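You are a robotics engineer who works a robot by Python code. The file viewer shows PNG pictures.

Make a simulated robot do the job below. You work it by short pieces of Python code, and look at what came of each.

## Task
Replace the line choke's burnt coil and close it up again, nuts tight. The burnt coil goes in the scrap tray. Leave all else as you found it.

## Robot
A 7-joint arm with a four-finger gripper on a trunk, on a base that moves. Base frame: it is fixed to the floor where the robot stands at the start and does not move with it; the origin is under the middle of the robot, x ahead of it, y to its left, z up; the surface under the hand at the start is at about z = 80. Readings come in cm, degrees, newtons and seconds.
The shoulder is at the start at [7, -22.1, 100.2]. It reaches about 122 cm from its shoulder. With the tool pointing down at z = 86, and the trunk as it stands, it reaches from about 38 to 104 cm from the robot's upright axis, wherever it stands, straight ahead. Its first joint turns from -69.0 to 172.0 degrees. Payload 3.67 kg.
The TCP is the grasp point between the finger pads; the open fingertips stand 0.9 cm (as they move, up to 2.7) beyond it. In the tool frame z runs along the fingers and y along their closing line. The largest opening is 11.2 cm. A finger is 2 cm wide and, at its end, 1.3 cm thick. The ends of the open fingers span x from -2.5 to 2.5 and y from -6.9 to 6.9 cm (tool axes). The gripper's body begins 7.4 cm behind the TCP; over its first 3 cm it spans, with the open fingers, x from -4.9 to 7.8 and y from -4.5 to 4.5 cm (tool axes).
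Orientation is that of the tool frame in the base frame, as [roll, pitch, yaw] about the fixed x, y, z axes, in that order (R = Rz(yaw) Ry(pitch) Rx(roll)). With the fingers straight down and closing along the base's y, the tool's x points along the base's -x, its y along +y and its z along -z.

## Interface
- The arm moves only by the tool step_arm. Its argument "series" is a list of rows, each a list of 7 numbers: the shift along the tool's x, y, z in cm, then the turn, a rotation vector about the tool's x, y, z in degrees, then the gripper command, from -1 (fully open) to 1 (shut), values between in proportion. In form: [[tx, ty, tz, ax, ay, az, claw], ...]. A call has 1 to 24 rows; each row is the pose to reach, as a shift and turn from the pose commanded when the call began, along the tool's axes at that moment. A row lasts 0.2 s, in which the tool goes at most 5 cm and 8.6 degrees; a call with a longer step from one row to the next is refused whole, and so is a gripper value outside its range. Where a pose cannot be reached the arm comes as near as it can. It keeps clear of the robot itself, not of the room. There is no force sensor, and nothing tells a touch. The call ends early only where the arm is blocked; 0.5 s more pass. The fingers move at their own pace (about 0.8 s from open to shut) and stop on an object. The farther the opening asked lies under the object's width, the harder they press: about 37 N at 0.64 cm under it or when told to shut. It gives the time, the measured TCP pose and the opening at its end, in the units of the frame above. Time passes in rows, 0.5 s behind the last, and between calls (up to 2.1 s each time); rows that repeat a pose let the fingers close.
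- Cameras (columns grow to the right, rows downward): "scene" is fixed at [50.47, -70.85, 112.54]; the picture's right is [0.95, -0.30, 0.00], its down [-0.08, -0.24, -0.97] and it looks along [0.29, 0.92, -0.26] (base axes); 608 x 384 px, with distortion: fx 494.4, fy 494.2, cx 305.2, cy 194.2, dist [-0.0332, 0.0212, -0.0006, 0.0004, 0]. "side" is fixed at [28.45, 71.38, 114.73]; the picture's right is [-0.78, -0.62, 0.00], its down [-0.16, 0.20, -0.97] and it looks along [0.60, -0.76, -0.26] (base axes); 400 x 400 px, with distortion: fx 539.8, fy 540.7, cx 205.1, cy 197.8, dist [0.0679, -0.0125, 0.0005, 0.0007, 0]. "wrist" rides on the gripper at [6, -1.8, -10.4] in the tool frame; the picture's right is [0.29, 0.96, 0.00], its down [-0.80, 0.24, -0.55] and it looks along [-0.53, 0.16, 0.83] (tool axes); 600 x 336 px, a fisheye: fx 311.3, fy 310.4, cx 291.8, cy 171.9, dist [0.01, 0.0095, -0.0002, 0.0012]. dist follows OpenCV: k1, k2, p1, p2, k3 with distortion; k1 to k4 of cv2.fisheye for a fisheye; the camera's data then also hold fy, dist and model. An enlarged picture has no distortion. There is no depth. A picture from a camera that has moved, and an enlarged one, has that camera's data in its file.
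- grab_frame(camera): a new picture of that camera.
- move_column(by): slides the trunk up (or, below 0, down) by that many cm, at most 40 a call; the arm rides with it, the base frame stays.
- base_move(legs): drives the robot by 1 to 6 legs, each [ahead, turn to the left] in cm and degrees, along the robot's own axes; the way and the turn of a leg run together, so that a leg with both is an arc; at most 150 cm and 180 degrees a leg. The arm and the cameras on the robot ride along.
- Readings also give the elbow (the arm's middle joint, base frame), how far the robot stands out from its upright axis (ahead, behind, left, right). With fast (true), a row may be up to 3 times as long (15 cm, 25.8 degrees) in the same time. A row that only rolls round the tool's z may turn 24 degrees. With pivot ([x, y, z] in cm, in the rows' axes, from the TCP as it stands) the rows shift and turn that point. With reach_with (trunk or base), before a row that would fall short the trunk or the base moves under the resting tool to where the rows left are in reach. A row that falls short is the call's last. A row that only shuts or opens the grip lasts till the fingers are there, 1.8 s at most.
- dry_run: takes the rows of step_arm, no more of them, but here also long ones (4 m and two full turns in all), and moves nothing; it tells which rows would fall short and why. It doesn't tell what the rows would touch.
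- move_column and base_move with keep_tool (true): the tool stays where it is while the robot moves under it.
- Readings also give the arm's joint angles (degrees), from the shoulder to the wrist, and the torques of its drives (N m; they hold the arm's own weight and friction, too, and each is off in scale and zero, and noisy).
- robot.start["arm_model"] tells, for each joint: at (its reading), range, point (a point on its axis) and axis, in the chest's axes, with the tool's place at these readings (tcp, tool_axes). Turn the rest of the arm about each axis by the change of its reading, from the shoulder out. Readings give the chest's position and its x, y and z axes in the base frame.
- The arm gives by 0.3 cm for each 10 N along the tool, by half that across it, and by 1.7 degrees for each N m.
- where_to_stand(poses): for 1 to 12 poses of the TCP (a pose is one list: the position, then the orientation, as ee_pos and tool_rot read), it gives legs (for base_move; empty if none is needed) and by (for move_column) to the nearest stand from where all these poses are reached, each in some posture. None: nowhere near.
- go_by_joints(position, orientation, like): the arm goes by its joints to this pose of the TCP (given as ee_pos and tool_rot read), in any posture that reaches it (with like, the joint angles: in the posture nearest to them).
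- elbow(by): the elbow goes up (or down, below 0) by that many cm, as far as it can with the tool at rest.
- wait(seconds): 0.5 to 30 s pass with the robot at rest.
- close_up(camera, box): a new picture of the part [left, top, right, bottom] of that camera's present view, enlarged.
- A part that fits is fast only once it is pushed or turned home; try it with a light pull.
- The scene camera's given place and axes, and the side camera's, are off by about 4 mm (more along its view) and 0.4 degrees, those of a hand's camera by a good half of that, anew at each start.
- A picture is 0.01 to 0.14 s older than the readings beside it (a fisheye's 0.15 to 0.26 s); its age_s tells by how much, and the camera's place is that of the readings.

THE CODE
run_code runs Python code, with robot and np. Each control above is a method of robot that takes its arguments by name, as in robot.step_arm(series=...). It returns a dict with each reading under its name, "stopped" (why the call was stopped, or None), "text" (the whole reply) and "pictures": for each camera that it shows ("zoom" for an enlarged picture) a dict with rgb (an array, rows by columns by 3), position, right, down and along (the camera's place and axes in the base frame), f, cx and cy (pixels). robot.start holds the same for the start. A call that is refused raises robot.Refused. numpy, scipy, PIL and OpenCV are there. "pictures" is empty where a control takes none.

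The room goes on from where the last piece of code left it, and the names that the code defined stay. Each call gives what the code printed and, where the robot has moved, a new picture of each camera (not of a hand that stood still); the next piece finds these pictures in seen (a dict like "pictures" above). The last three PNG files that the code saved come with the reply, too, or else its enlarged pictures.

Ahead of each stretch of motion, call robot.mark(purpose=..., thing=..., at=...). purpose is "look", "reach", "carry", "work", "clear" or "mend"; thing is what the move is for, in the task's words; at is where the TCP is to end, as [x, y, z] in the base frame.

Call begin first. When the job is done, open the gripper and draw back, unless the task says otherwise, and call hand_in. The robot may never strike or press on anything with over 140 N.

Request:
begin()

```text
The code runs in /workdir/runs/start0.
clock: 0.0
ee_pos: [62.89, 8.85, 102.42]
tool_rot: [-180.0, 0.0, -180.0]
opening: 11.21
joint angles: [158.9, -4.8, 32.2, 102.4, -8.6, -57.5, 36.4]
joint torques: [26.83, 13.03, 0.51, -12.99, -0.33, 0.28, 0.65]
elbow: [28.76, -15.76, 147.13]
trunk travel left (down, up): [-45.0, 39.0]
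robot x, y, heading: [-0.4, 0.1, -0.1]
stands out: [69.7, 28.0, 30.0, 30.0]
chest position: [-0.14, 0.01, 100.24]
chest axes: [[1.0, 0.0, -0.0001], [0.0, 1.0, 0.0001], [0.0001, -0.0001, 1.0]]
at 0 s; pictures: scene, wrist, side
```

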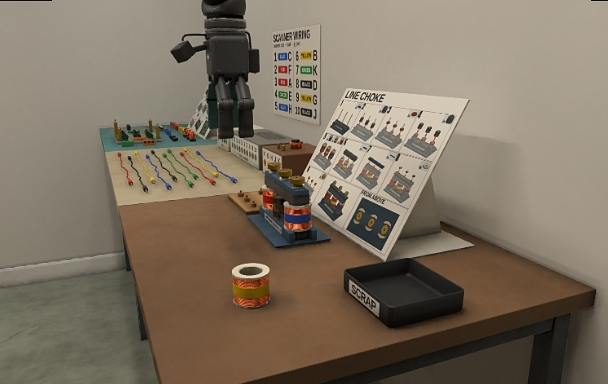

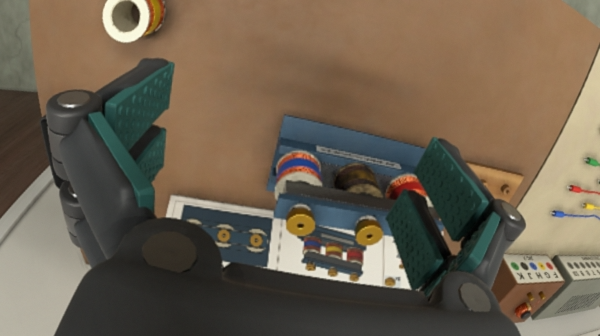

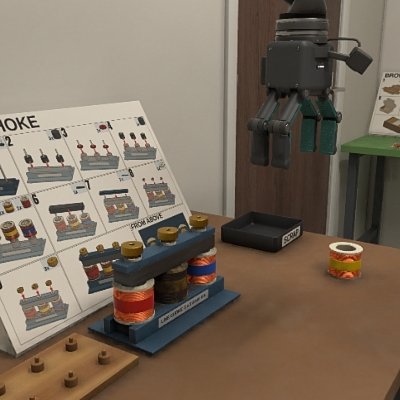

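```python
from PIL import Image
def save(p,name):
    Image.fromarray(p['rgb']).save(name)
r=robot.close_up(camera='scene',box=[290,80,480,270]); save(r['pictures']['zoom'],'a.png'); print(r['pictures']['zoom']['rgb'].shape, r['text'])
r=robot.close_up(camera='scene',box=[215,155,345,255]); save(r['pictures']['zoom'],'b.png')
r=robot.close_up(camera='side',box=[80,200,250,370]); save(r['pictures']['zoom'],'c.png')
print(robot.start.keys()); print(robot.start['arm_model'])
```

```text
(384, 608, 3) 2.01 times; it has an f, cx and cy of its own
dict_keys(['stopped', 'text', 'clock', 'ee_pos', 'tool_rot', 'opening', 'joint angles', 'joint torques', 'elbow', 'trunk travel left (down, up)', 'robot x, y, heading', 'stands out', 'chest position', 'chest axes', 'pictures', 'arm_model'])
{'at': [158.94, -4.75, 32.21, 102.37, -8.6, -57.54, 36.41], 'range': [[-66.0, 170.0], [-23.0, 147.0], [-147.0, 147.0], [2.0, 144.0], [-164.0, 164.0], [-115.0, 115.0], [-172.0, 172.0]], 'point': [[6.99, -13.6, 0.01], [6.99, -22.13, 0.01], [12.57, -20.84, 14.52], [28.43, -15.88, 47.11], [40.74, -7.47, 41.92], [62.91, 8.89, 24.42], [62.91, 8.89, 18.92]], 'axis': [[0.0, -1.0, 0.0001], [0.9333, 0.0, -0.3592], [0.358, 0.083, 0.93], [-0.5227, 0.8432, 0.126], [0.6791, 0.5011, -0.5364], [0.5939, -0.8046, 0.0003], [0.0004, -0.0001, -1.0]], 'slides': [False, False, False, False, False, False, False], 'tcp': [62.92, 8.88, 2.27], 'tool_axes': [[-1.0, -0.0005, -0.0004], [-0.0005, 1.0, -0.0001], [0.0004, -0.0001, -1.0]]}
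at 0 s; pictures: a.png, b.png, c.png
```

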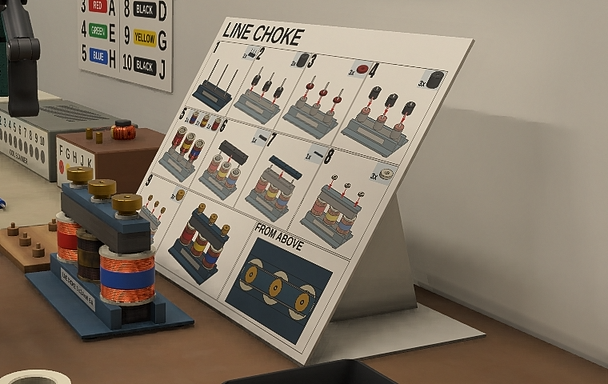

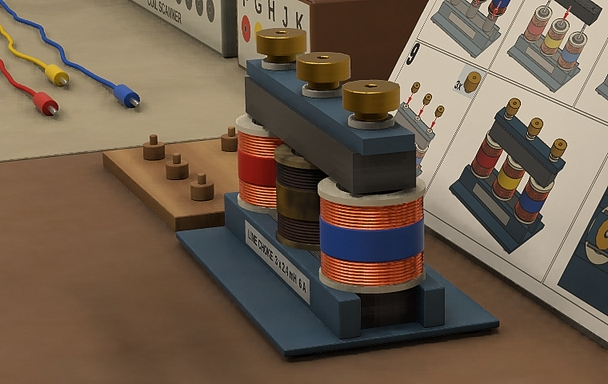

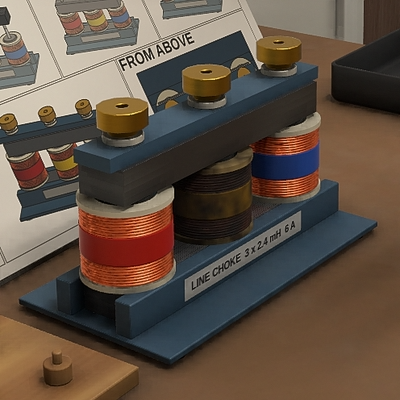

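```python
def zoom(cam,box,name=None,up=1):
    r=robot.close_up(camera=cam,box=box); p=r['pictures']['zoom']
    if name:
        im=Image.fromarray(p['rgb'])
        if up!=1: im=im.resize((int(im.width*up),int(im.height*up)),Image.LANCZOS)
        im.save(name)
    return p
zoom('scene',[325,95,445,165],'a.png',2)
zoom('scene',[305,135,425,205],'b.png',2)
zoom('scene',[295,170,415,260],'c.png',2)
```

```text
at 0 s; pictures: a.png, b.png, c.png
```

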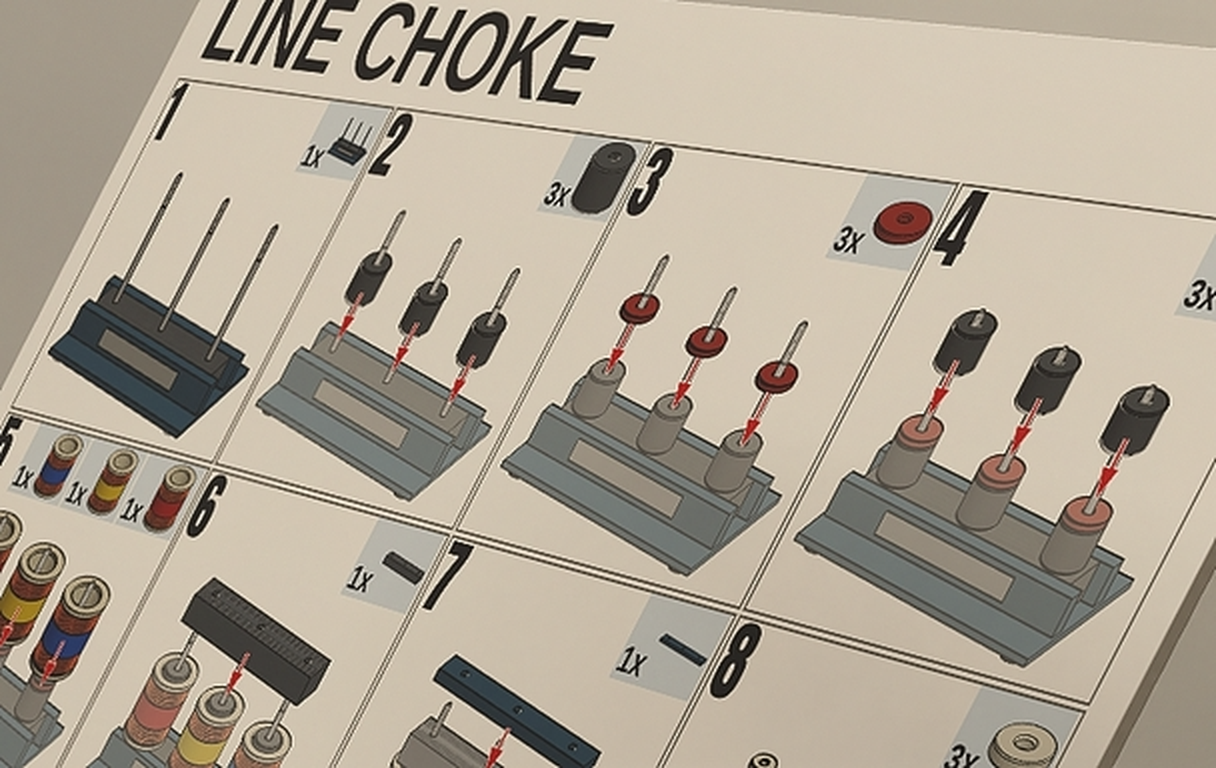

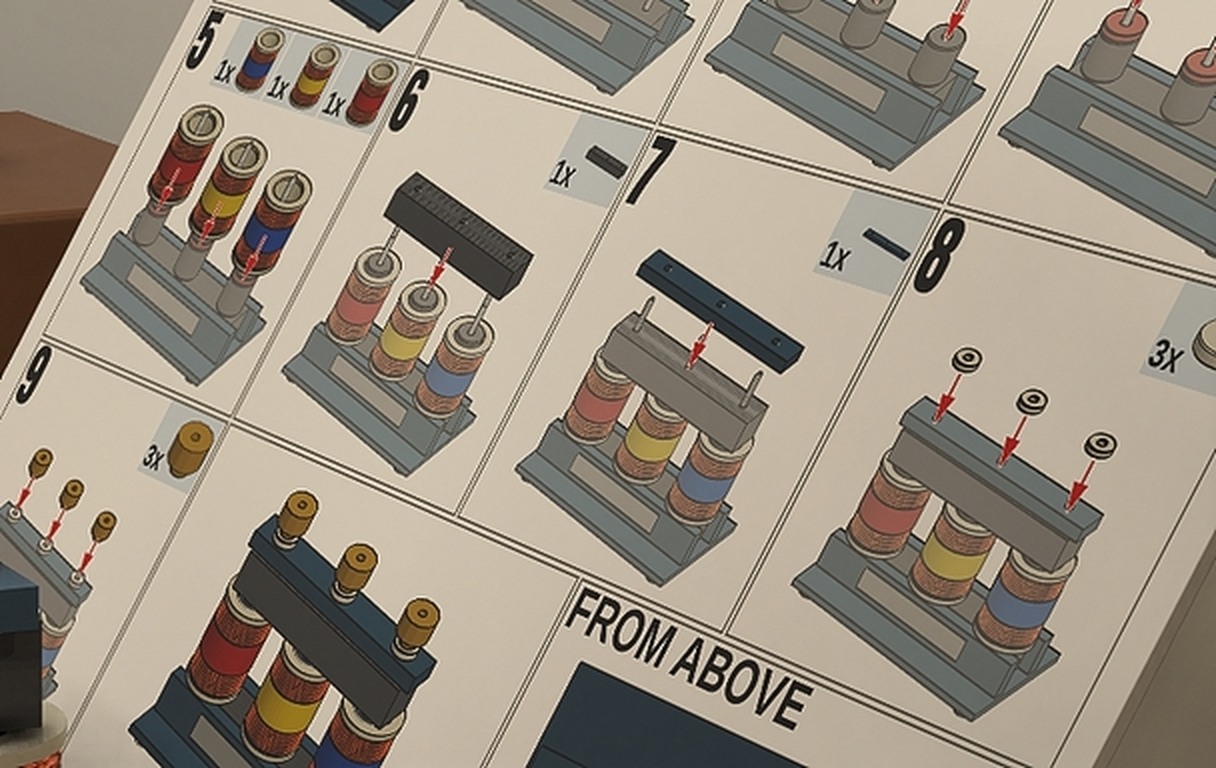

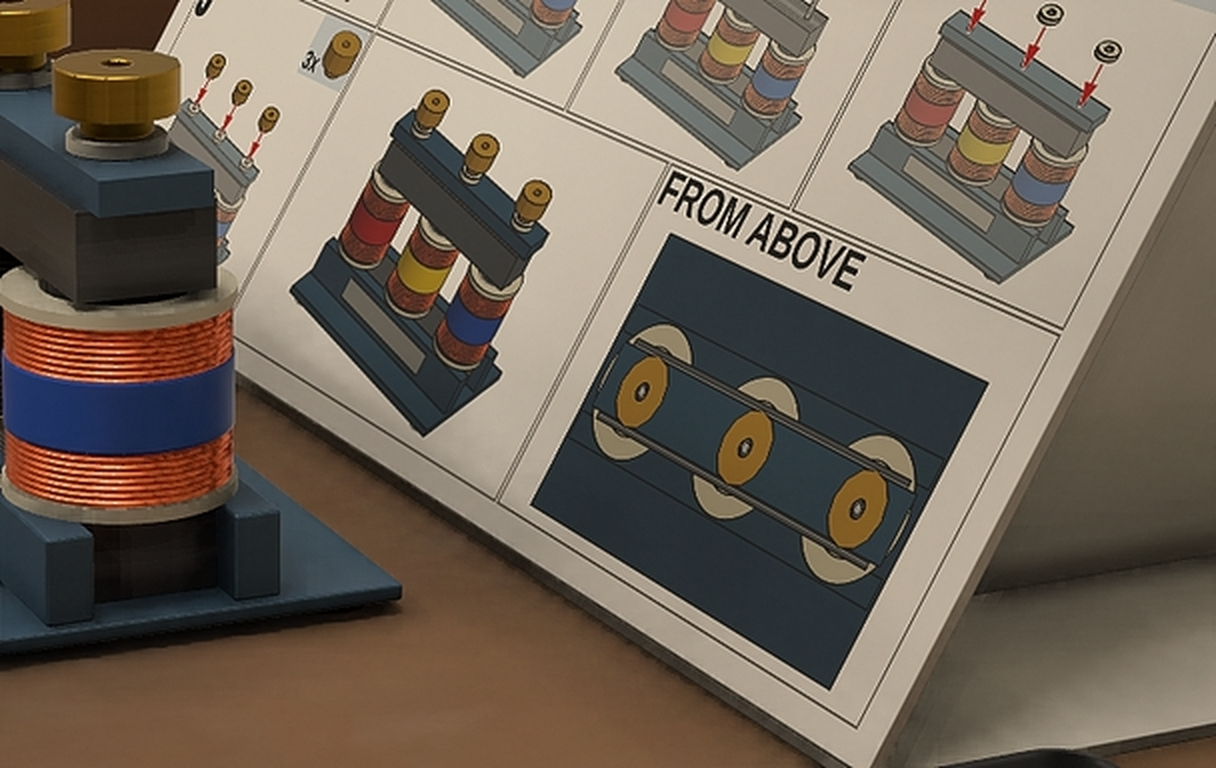

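```python
zoom('side',[0,105,180,260],'a.png',2.4)
zoom('side',[0,190,150,340],'b.png',2.4)
zoom('side',[0,290,150,400],'c.png',2)
```

```text
at 0 s; pictures: a.png, b.png, c.png
```

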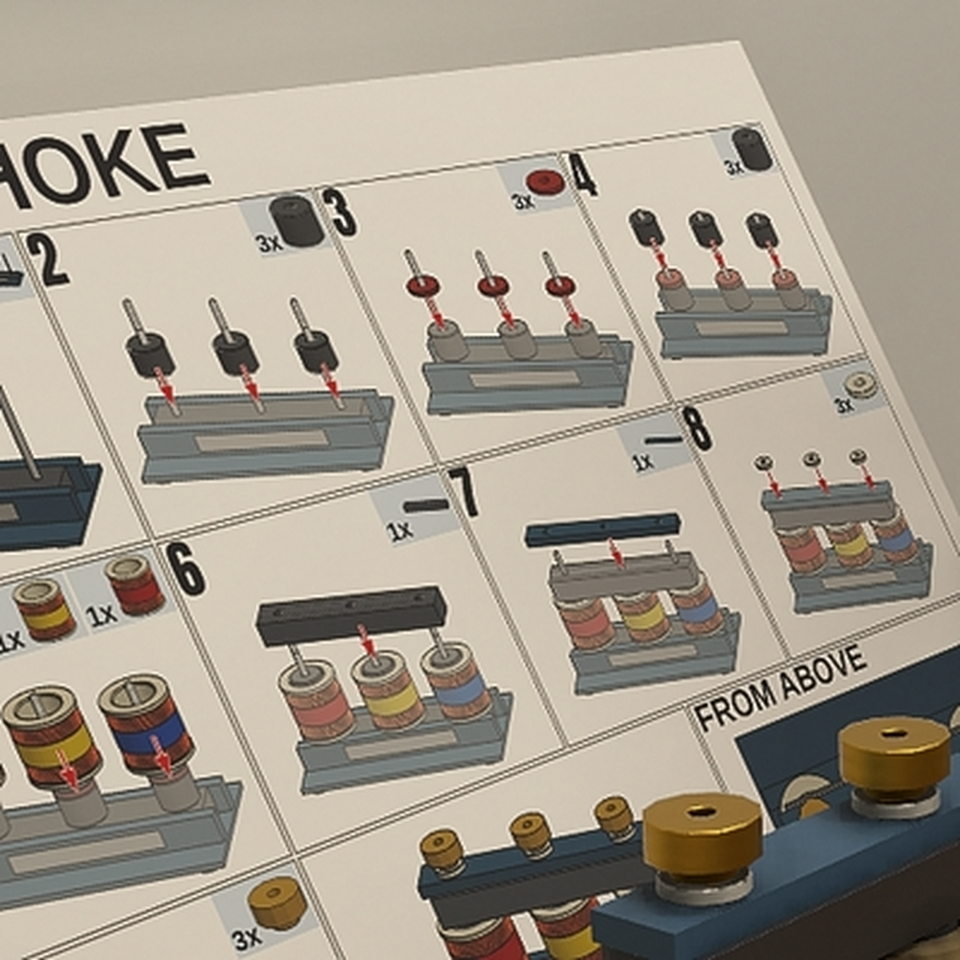

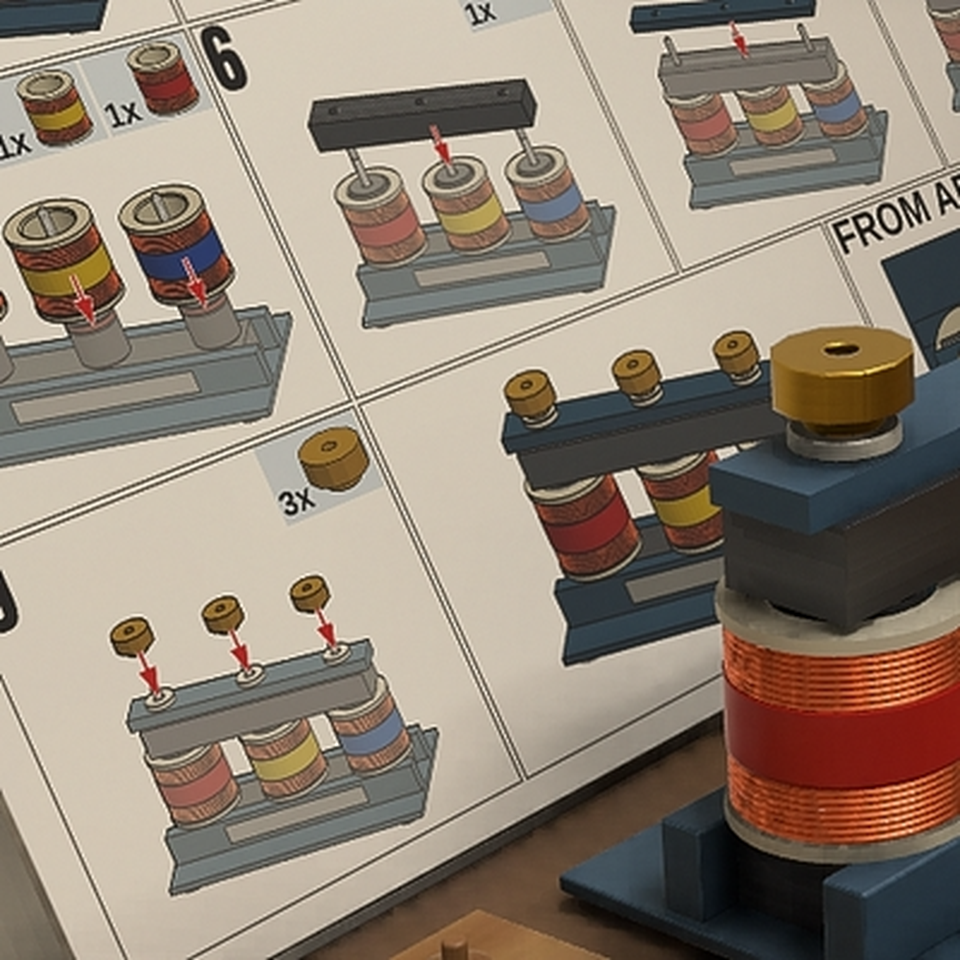

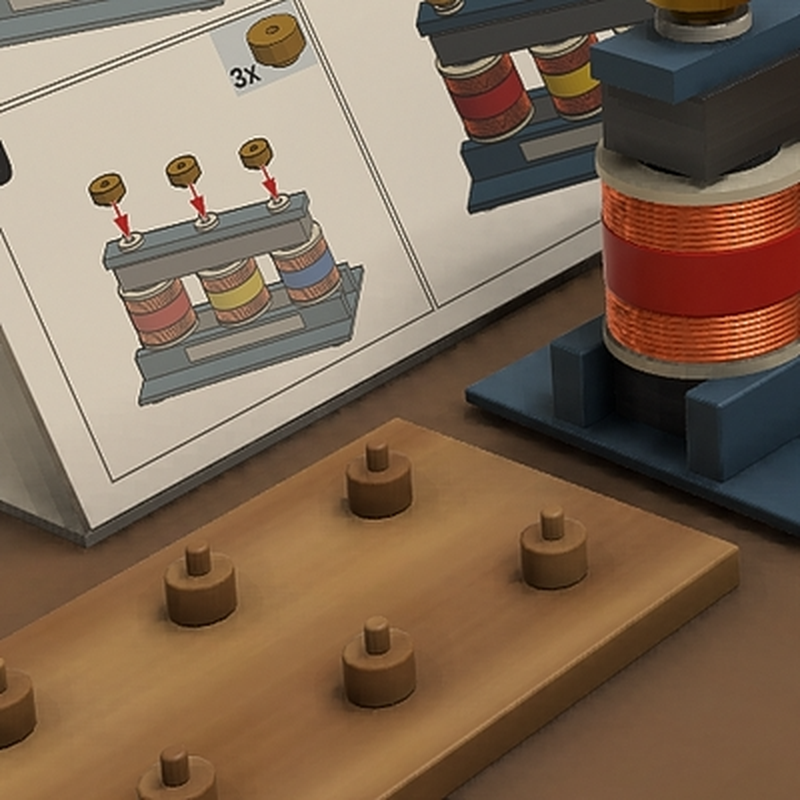

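```python
import cv2
from scipy.spatial.transform import Rotation as Rot
from scipy.optimize import least_squares
np.set_printoptions(precision=3,suppress=True,linewidth=160)
for k,p in robot.start['pictures'].items():
    print(k,{a:b for a,b in p.items() if a!='rgb'})
Z={}
Z['sc_top']=zoom('scene',[240,158,341,222],'a.png',2)
Z['si_top']=zoom('side',[108,205,222,319],'b.png',3)
Z['wr']=zoom('wrist',[255,105,455,255],'c.png',2)
for k,p in Z.items():
    print(k,{a:b for a,b in p.items() if a!='rgb'})
```

```text
scene {'position': array([ 50.47, -70.85, 112.54]), 'right': array([ 0.954, -0.3  ,  0.   ]), 'down': array([-0.077, -0.245, -0.967]), 'along': array([ 0.29 ,  0.922, -0.257]), 'f': 494.4, 'cx': 305.2, 'cy': 194.2, 'fy': 494.2, 'dist': array([-0.033,  0.021, -0.001,  0.   ,  0.   ]), 'model': 'radial', 'age_s': 0.113}
wrist {'position': array([ 56.93,   7.  , 112.83]), 'right': array([-0.288,  0.958, -0.002]), 'down': array([0.797, 0.24 , 0.554]), 'along': array([ 0.531,  0.158, -0.833]), 'f': 311.3, 'cx': 291.8, 'cy': 171.9, 'fy': 310.4, 'dist': array([ 0.01 ,  0.009, -0.   ,  0.001]), 'model': 'fisheye', 'age_s': 0.183}
side {'position': array([ 28.45,  71.38, 114.73]), 'right': array([-0.783, -0.622,  0.   ]), 'down': array([-0.161,  0.203, -0.966]), 'along': array([ 0.601, -0.756, -0.259]), 'f': 539.8, 'cx': 205.1, 'cy': 197.8, 'fy': 540.7, 'dist': array([ 0.068, -0.013,  0.001,  0.001,  0.   ]), 'model': 'radial', 'age_s': 0.091}
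sc_top {'position': array([ 50.47, -70.85, 112.54]), 'right': array([ 0.954, -0.3  ,  0.   ]), 'down': array([-0.077, -0.245, -0.967]), 'along': array([ 0.29 ,  0.922, -0.257]), 'f': 2963.0, 'cx': 392.1, 'cy': 216.9, 'age_s': 0.113}
si_top {'position': array([ 28.45,  71.38, 114.73]), 'right': array([-0.783, -0.622,  0.   ]), 'down': array([-0.161,  0.203, -0.966]), 'along': array([ 0.601, -0.756, -0.259]), 'f': 1897.7, 'cx': 340.5, 'cy': -24.5, 'age_s': 0.091}
wr {'position': array([ 56.93,   7.  , 112.83]), 'right': array([-0.288,  0.958, -0.002]), 'down': array([0.797, 0.24 , 0.554]), 'along': array([ 0.531,  0.158, -0.833]), 'f': 842.0, 'cx': 102.1, 'cy': 274.1, 'age_s': 0.183}
at 0 s; pictures: a.png, b.png, c.png
```

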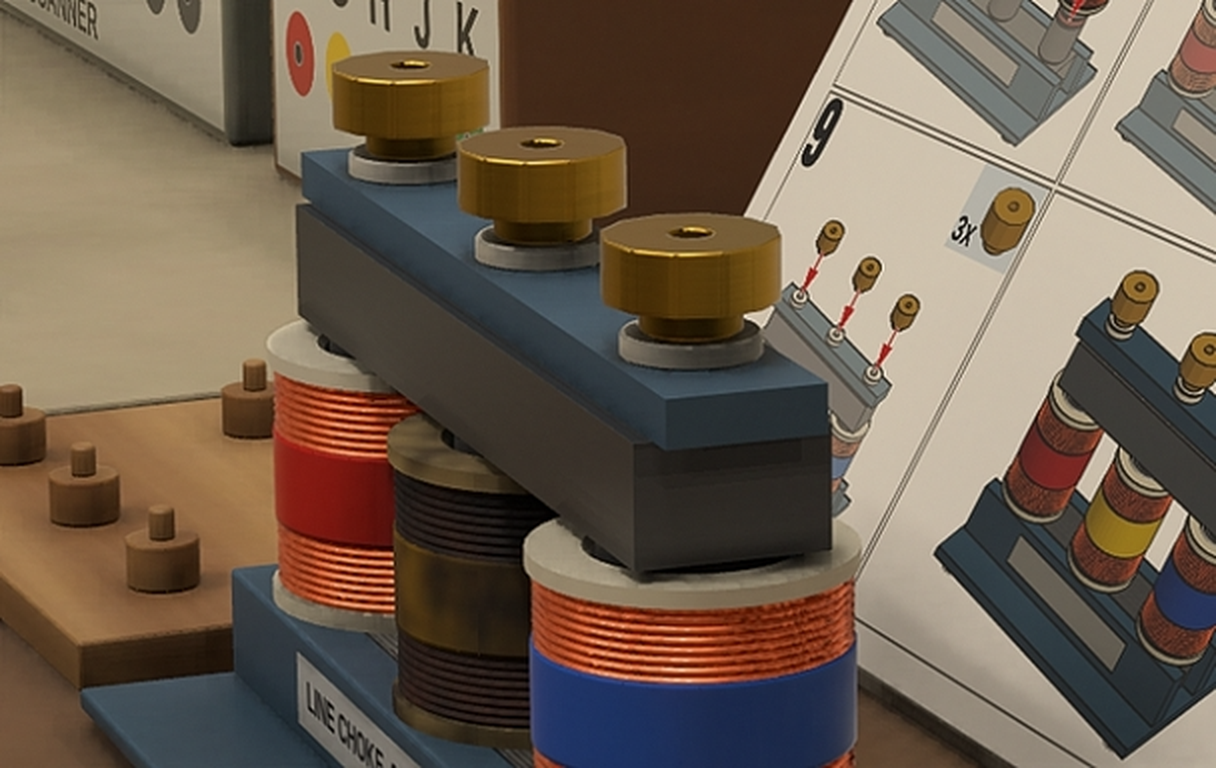

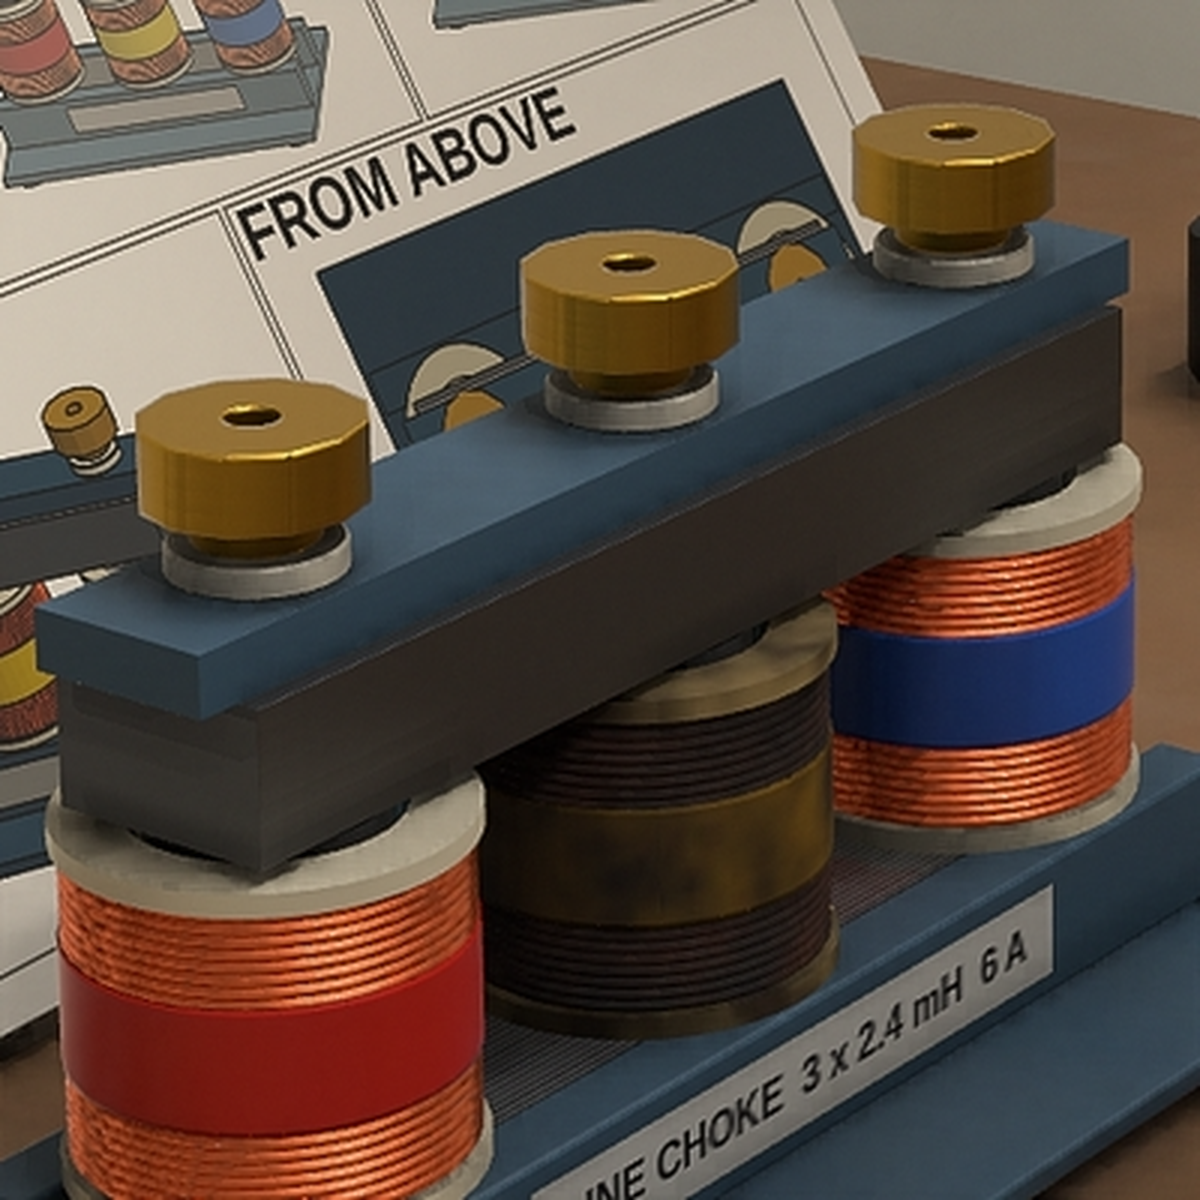

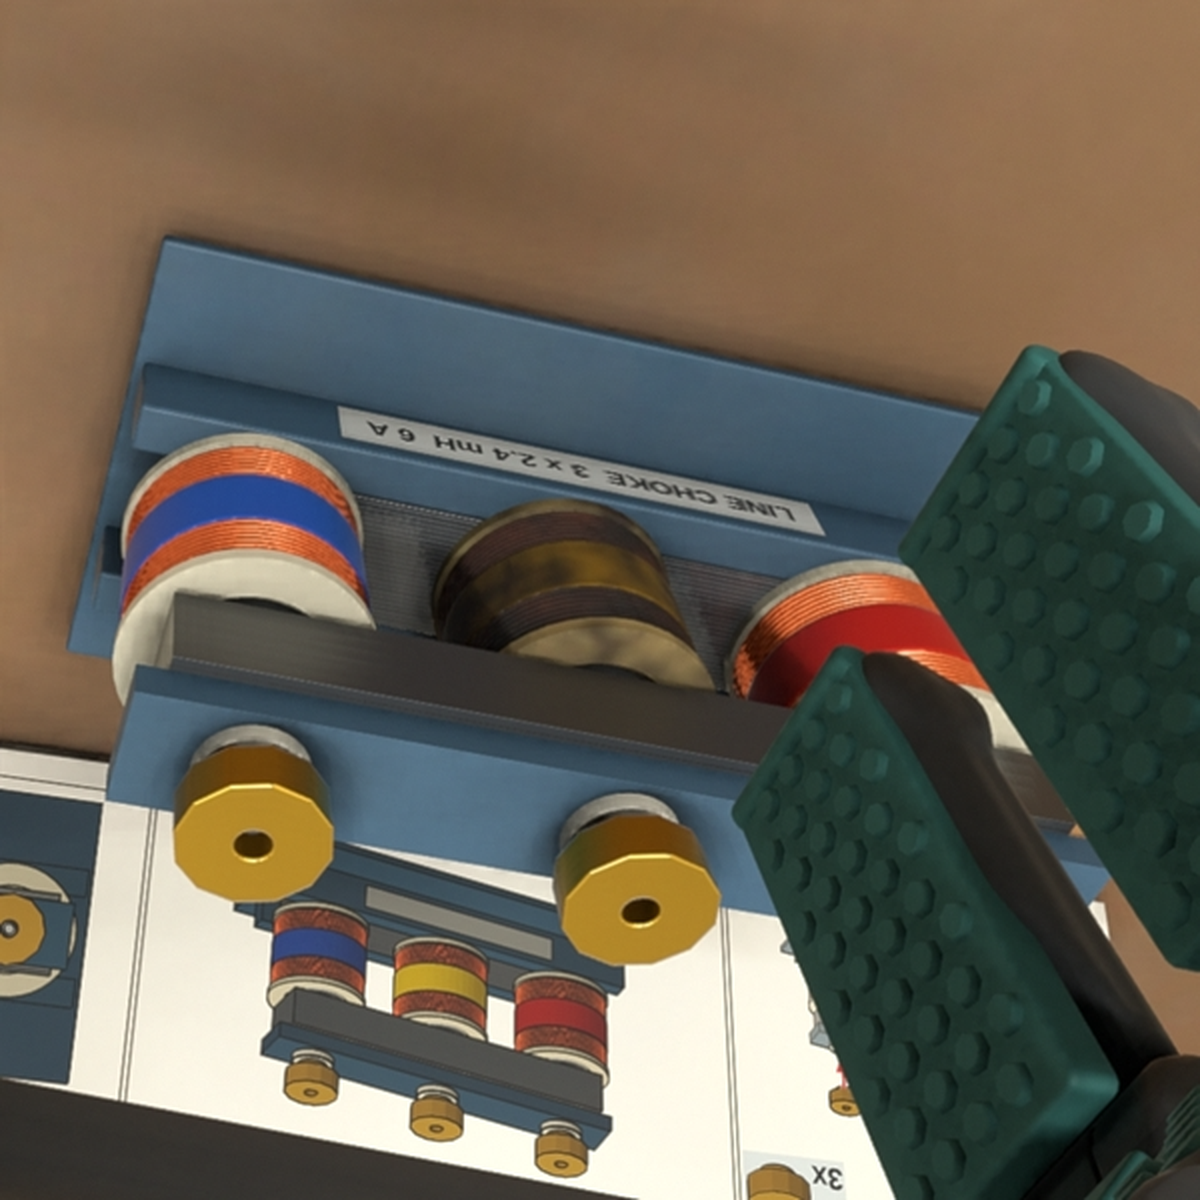

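```python
def ray(p,u,v,up=1):
    u=(u+.5)/up-.5; v=(v+.5)/up-.5
    x=(u-p['cx'])/p['f']; y=(v-p['cy'])/p.get('fy',p['f'])
    if 'dist' in p:
        K=np.eye(3); pts=np.array([[[x,y]]],float)
        if p['model']=='fisheye': x,y=cv2.fisheye.undistortPoints(pts,K,np.array(p['dist'],float))[0,0]
        else: x,y=cv2.undistortPoints(pts,K,np.array(p['dist'],float))[0,0]
    d=p['right']*x+p['down']*y+p['along']
    return np.array(p['position'],float), d/np.linalg.norm(d)
def proj(p,X,up=1):
    X=np.atleast_2d(np.array(X,float))-p['position']
    c=np.stack([X@p['right'],X@p['down'],X@p['along']],1)
    xy=c[:,:2]/c[:,2:]
    if 'dist' in p:
        if p['model']=='fisheye':
            xy=cv2.fisheye.distortPoints(xy[None].copy(),np.eye(3),np.array(p['dist'],float))[0]
        else:
            xy=cv2.projectPoints(c,np.zeros(3),np.zeros(3),np.eye(3),np.array(p['dist'],float))[0][:,0]
    uv=np.stack([xy[:,0]*p['f']+p['cx'],xy[:,1]*p.get('fy',p['f'])+p['cy']],1)
    return (uv+.5)*up-.5
def tri(rays):
    A=np.zeros((3,3));b=np.zeros(3)
    for o,d in rays:
        M=np.eye(3)-np.outer(d,d);A+=M;b+=M@o
    X=np.linalg.solve(A,b)
    return X,[float(np.round(np.linalg.norm(np.cross(X-o,d)),3)) for o,d in rays]
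def onz(r,z):
    o,d=r; return o+d*(z-o[2])/d[2]
obs={
'nutB':[('sc_top',691,232,2),('si_top',953,131,3),('wr',253,845,2)],
'nutM':[('sc_top',541,143,2),('si_top',629,262,3),('wr',641,911,2)],
'nutR':[('sc_top',410,65,2),('si_top',251,415,3)],
'bar_fB':[('sc_top',666,399,2),('si_top',1128,239,3),('wr',127,706,2)],
'bar_fR':[('sc_top',302,153,2),('si_top',200,656,3)],
'bar_bB':[('sc_top',827,381,2),('wr',107,799,2)],
'yoke_fB_top':[('sc_top',636,444,2),('si_top',1121,308,3),('wr',172,660,2)],
'yoke_fB_bot':[('sc_top',636,573,2),('si_top',1121,443,3),('wr',176,595,2)],
'yoke_fR_top':[('sc_top',297,205,2),('si_top',259,711,3)],
'yoke_fR_bot':[('sc_top',299,316,2),('si_top',261,876,3)],
}
for k,v in obs.items():
    print(k,*tri([ray(Z[c],u,w,up) for c,u,w,up in v]), tri([ray(Z[c],u,w,up) for c,u,w,up in v[:2]])[0])
```

```text
nutB [75.558 13.541 92.122] [0.233, 0.235, 0.138] [75.498 13.786 92.131]
nutM [75.144 20.501 92.097] [0.268, 0.215, 0.195] [75.049 20.818 92.142]
nutR [74.605 27.838 92.152] [0.138, 0.138] [74.605 27.838 92.152]
bar_fB [74.516 11.051 90.242] [0.222, 0.329, 0.281] [74.363 11.344 90.188]
bar_fR [73.165 30.123 90.222] [0.127, 0.127] [73.165 30.123 90.222]
bar_bB [76.87  11.117 90.464] [0.061, 0.061] [76.87  11.117 90.464]
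yoke_fB_top [74.139 11.672 89.397] [0.206, 0.26, 0.16] [74.052 11.902 89.382]
yoke_fB_bot [74.13  11.699 87.4  ] [0.183, 0.247, 0.162] [74.041 11.899 87.382]
yoke_fR_top [72.907 29.496 89.421] [0.135, 0.135] [72.907 29.496 89.421]
yoke_fR_bot [72.913 29.555 87.392] [0.127, 0.127] [72.913 29.555 87.392]
at 0 s; pictures: none, as the robot has not moved
```

```python
Z['sc_g0']=zoom('scene',[180,75,281,145],'a.png',2)
Z['si_g0']=zoom('side',[245,80,345,180],'b.png',3)
Z['wr_0']=robot.start['pictures']['wrist']
Image.fromarray(Z['wr_0']['rgb']).resize((1500,840),Image.LANCZOS).save('c.png')
```

```text
at 0 s; pictures: a.png, b.png, c.png
```

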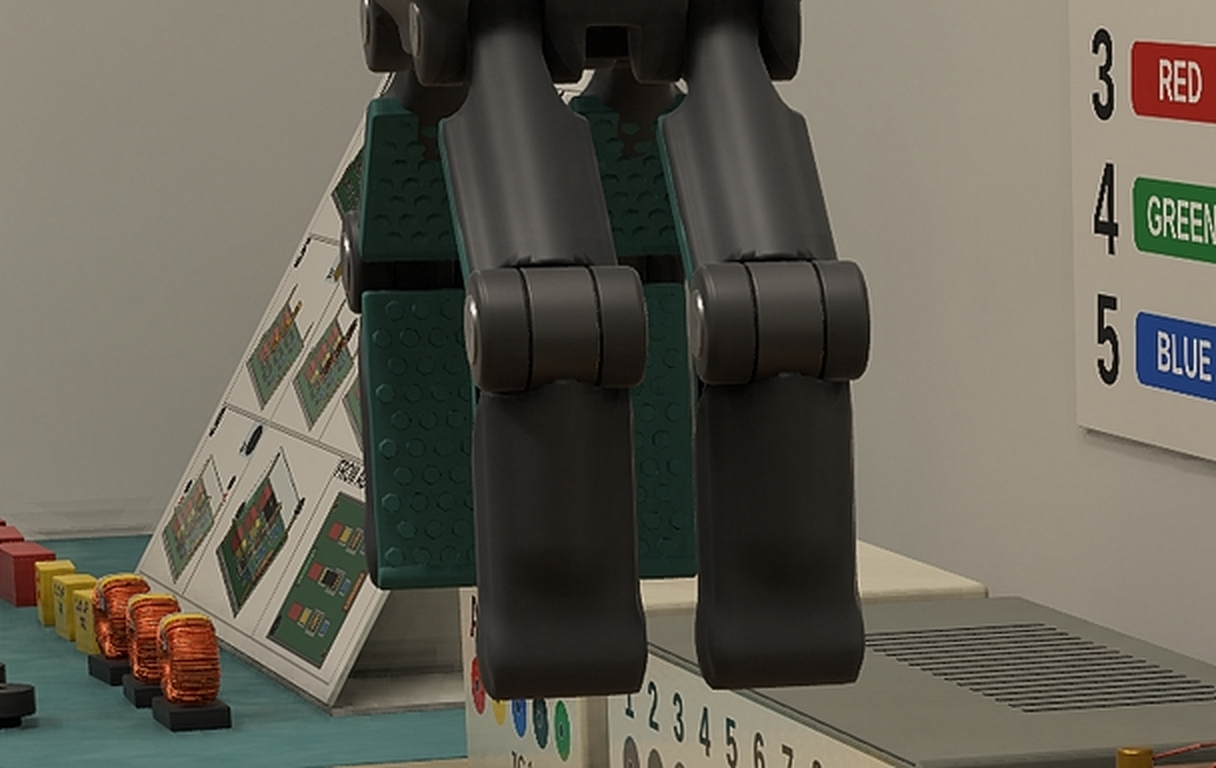

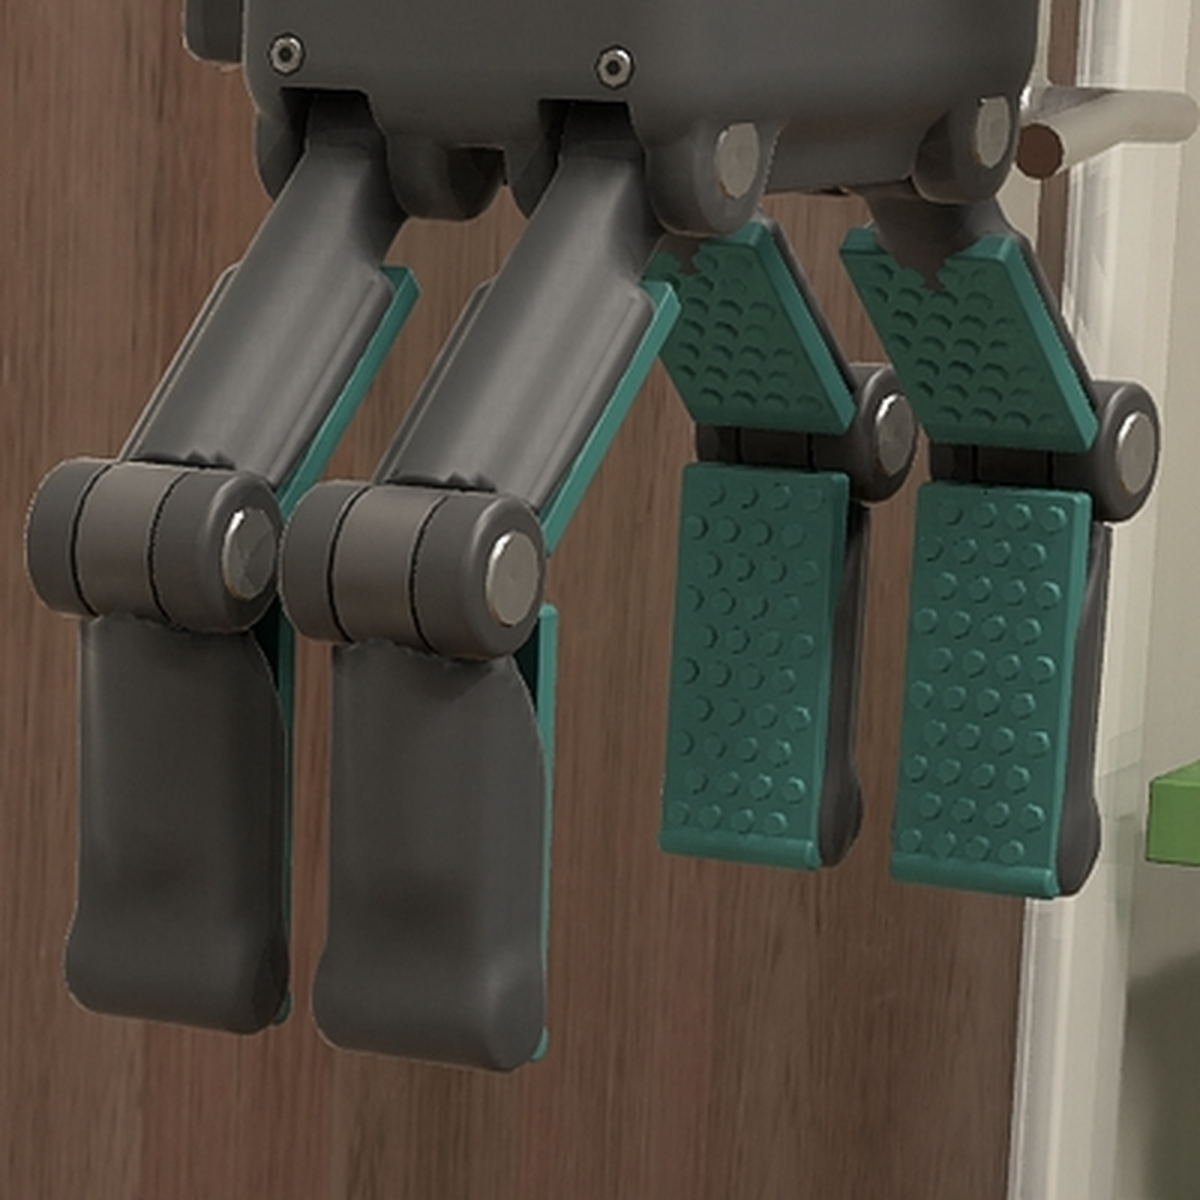

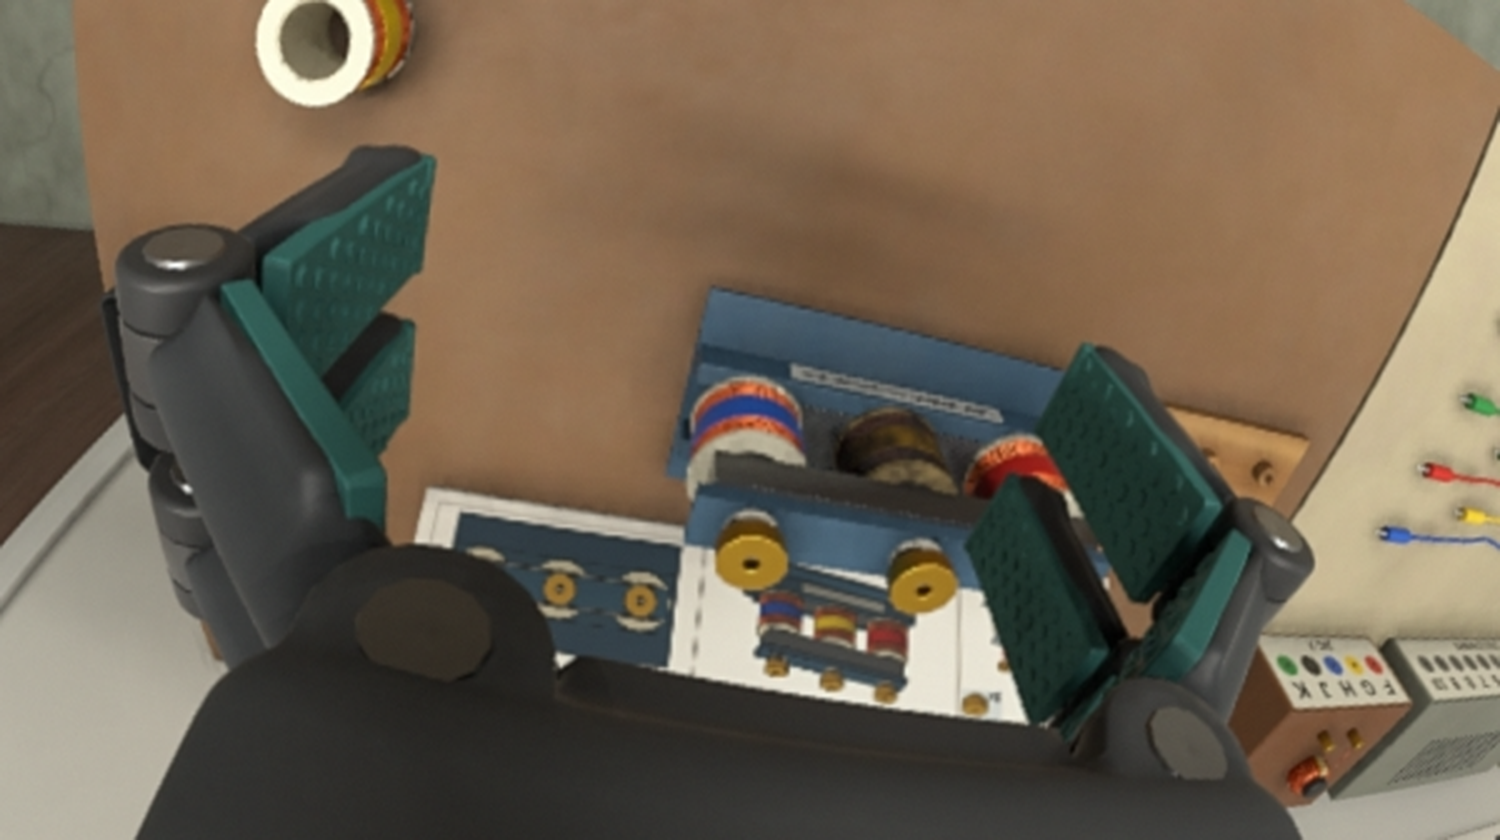

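```python
Z['sc_peg']=zoom('scene',[218,175,288,220],'a.png',2)
Z['si_peg']=zoom('side',[10,310,140,400],'b.png',3)
Z['sc_coil']=zoom('scene',[205,255,306,319],'c.png',2)
```

```text
at 0 s; pictures: a.png, b.png, c.png
```

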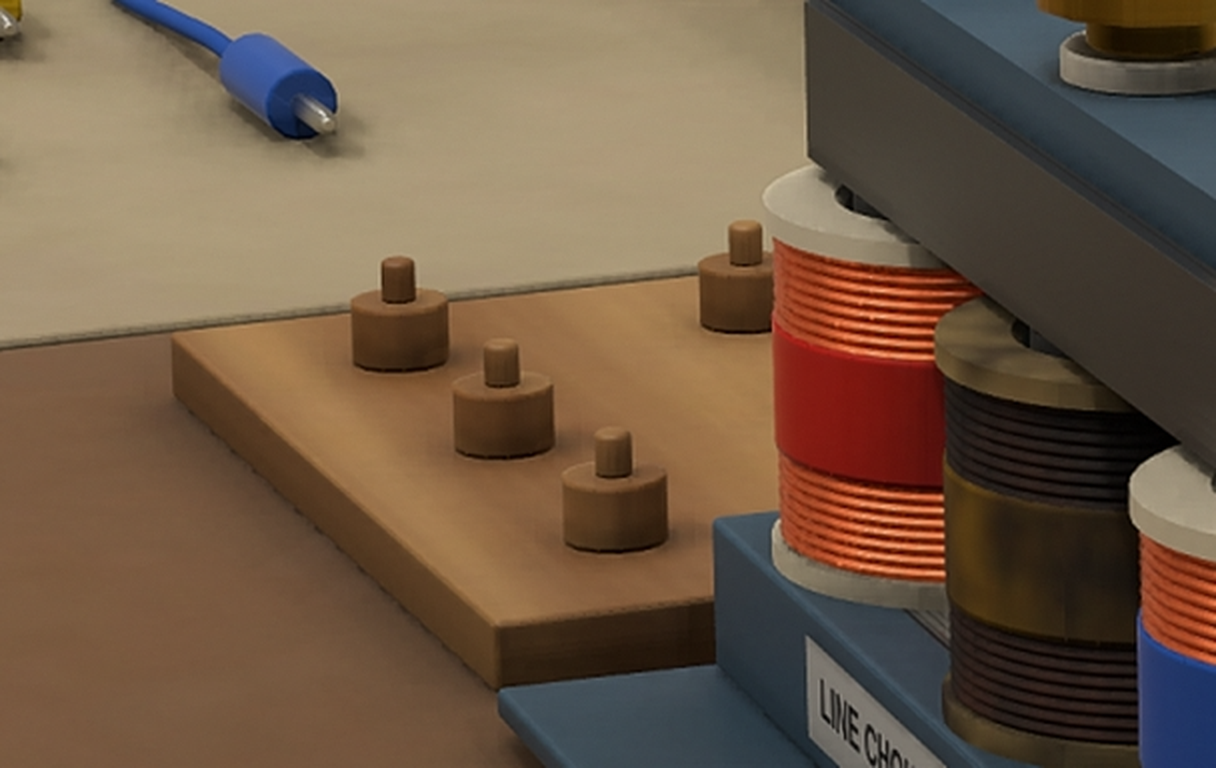

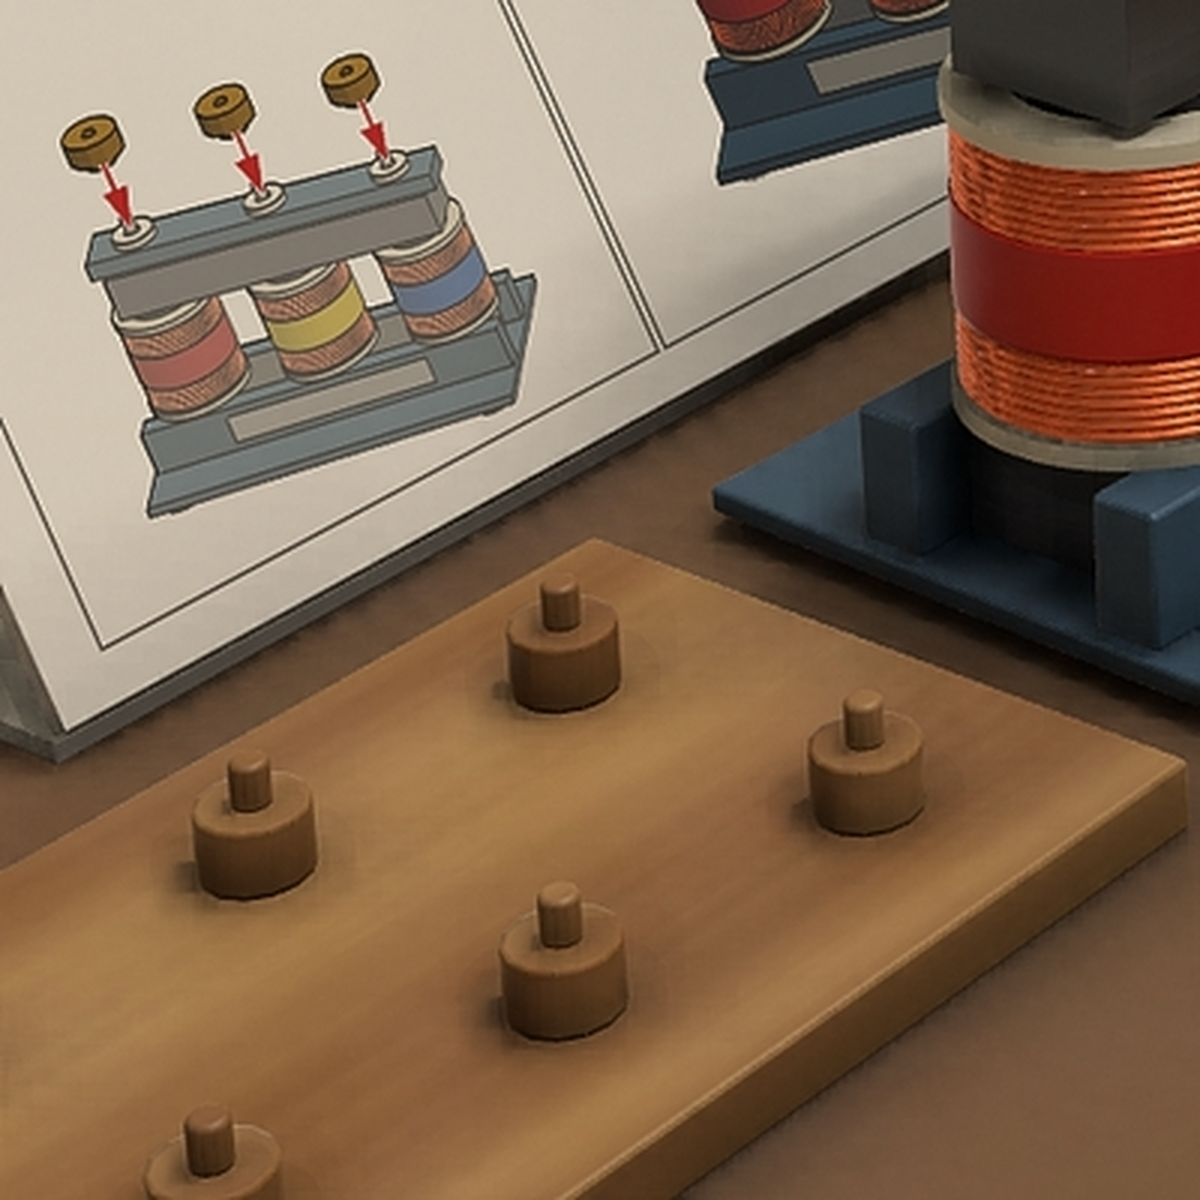

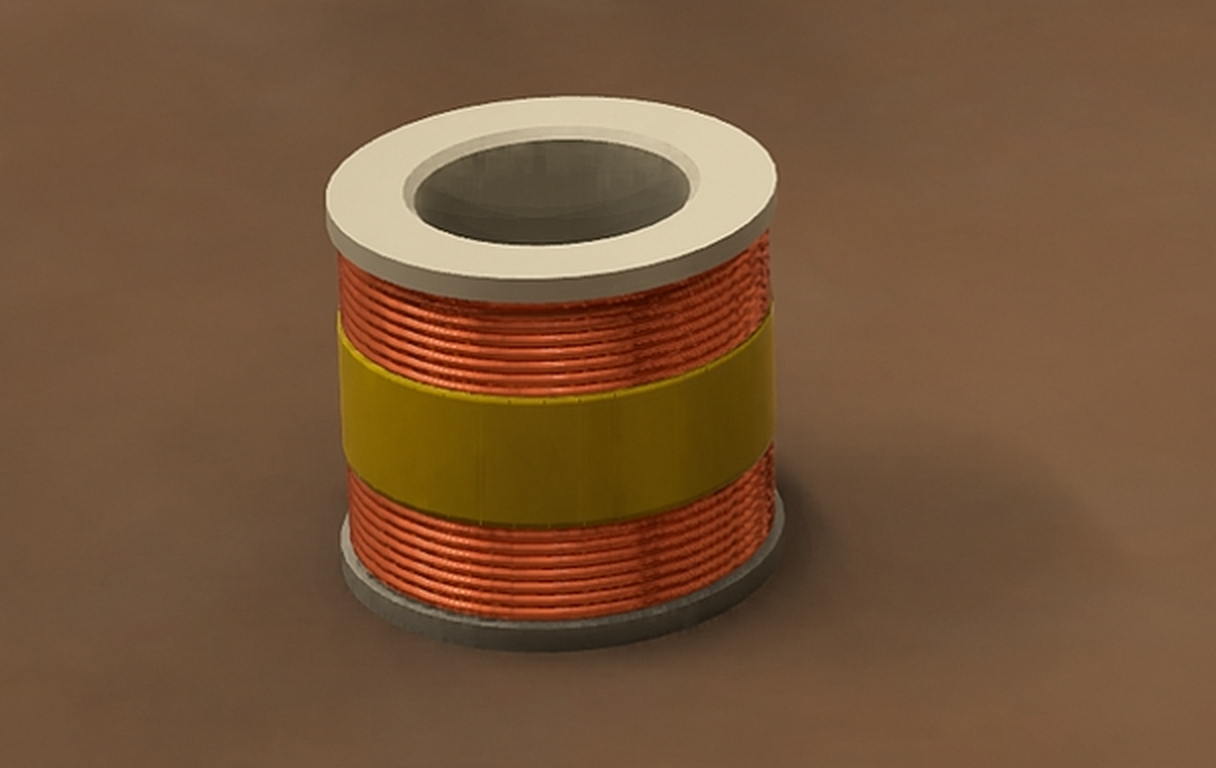

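```python
Z['si_coil']=zoom('side',[310,225,380,295],'a.png',2)
Z['wr_coil']=zoom('wrist',[85,0,185,60],'b.png',1.5)
Z['sc_tray']=zoom('scene',[330,245,480,340],'c.png',2)
```

```text
at 0 s; pictures: a.png, b.png, c.png
```

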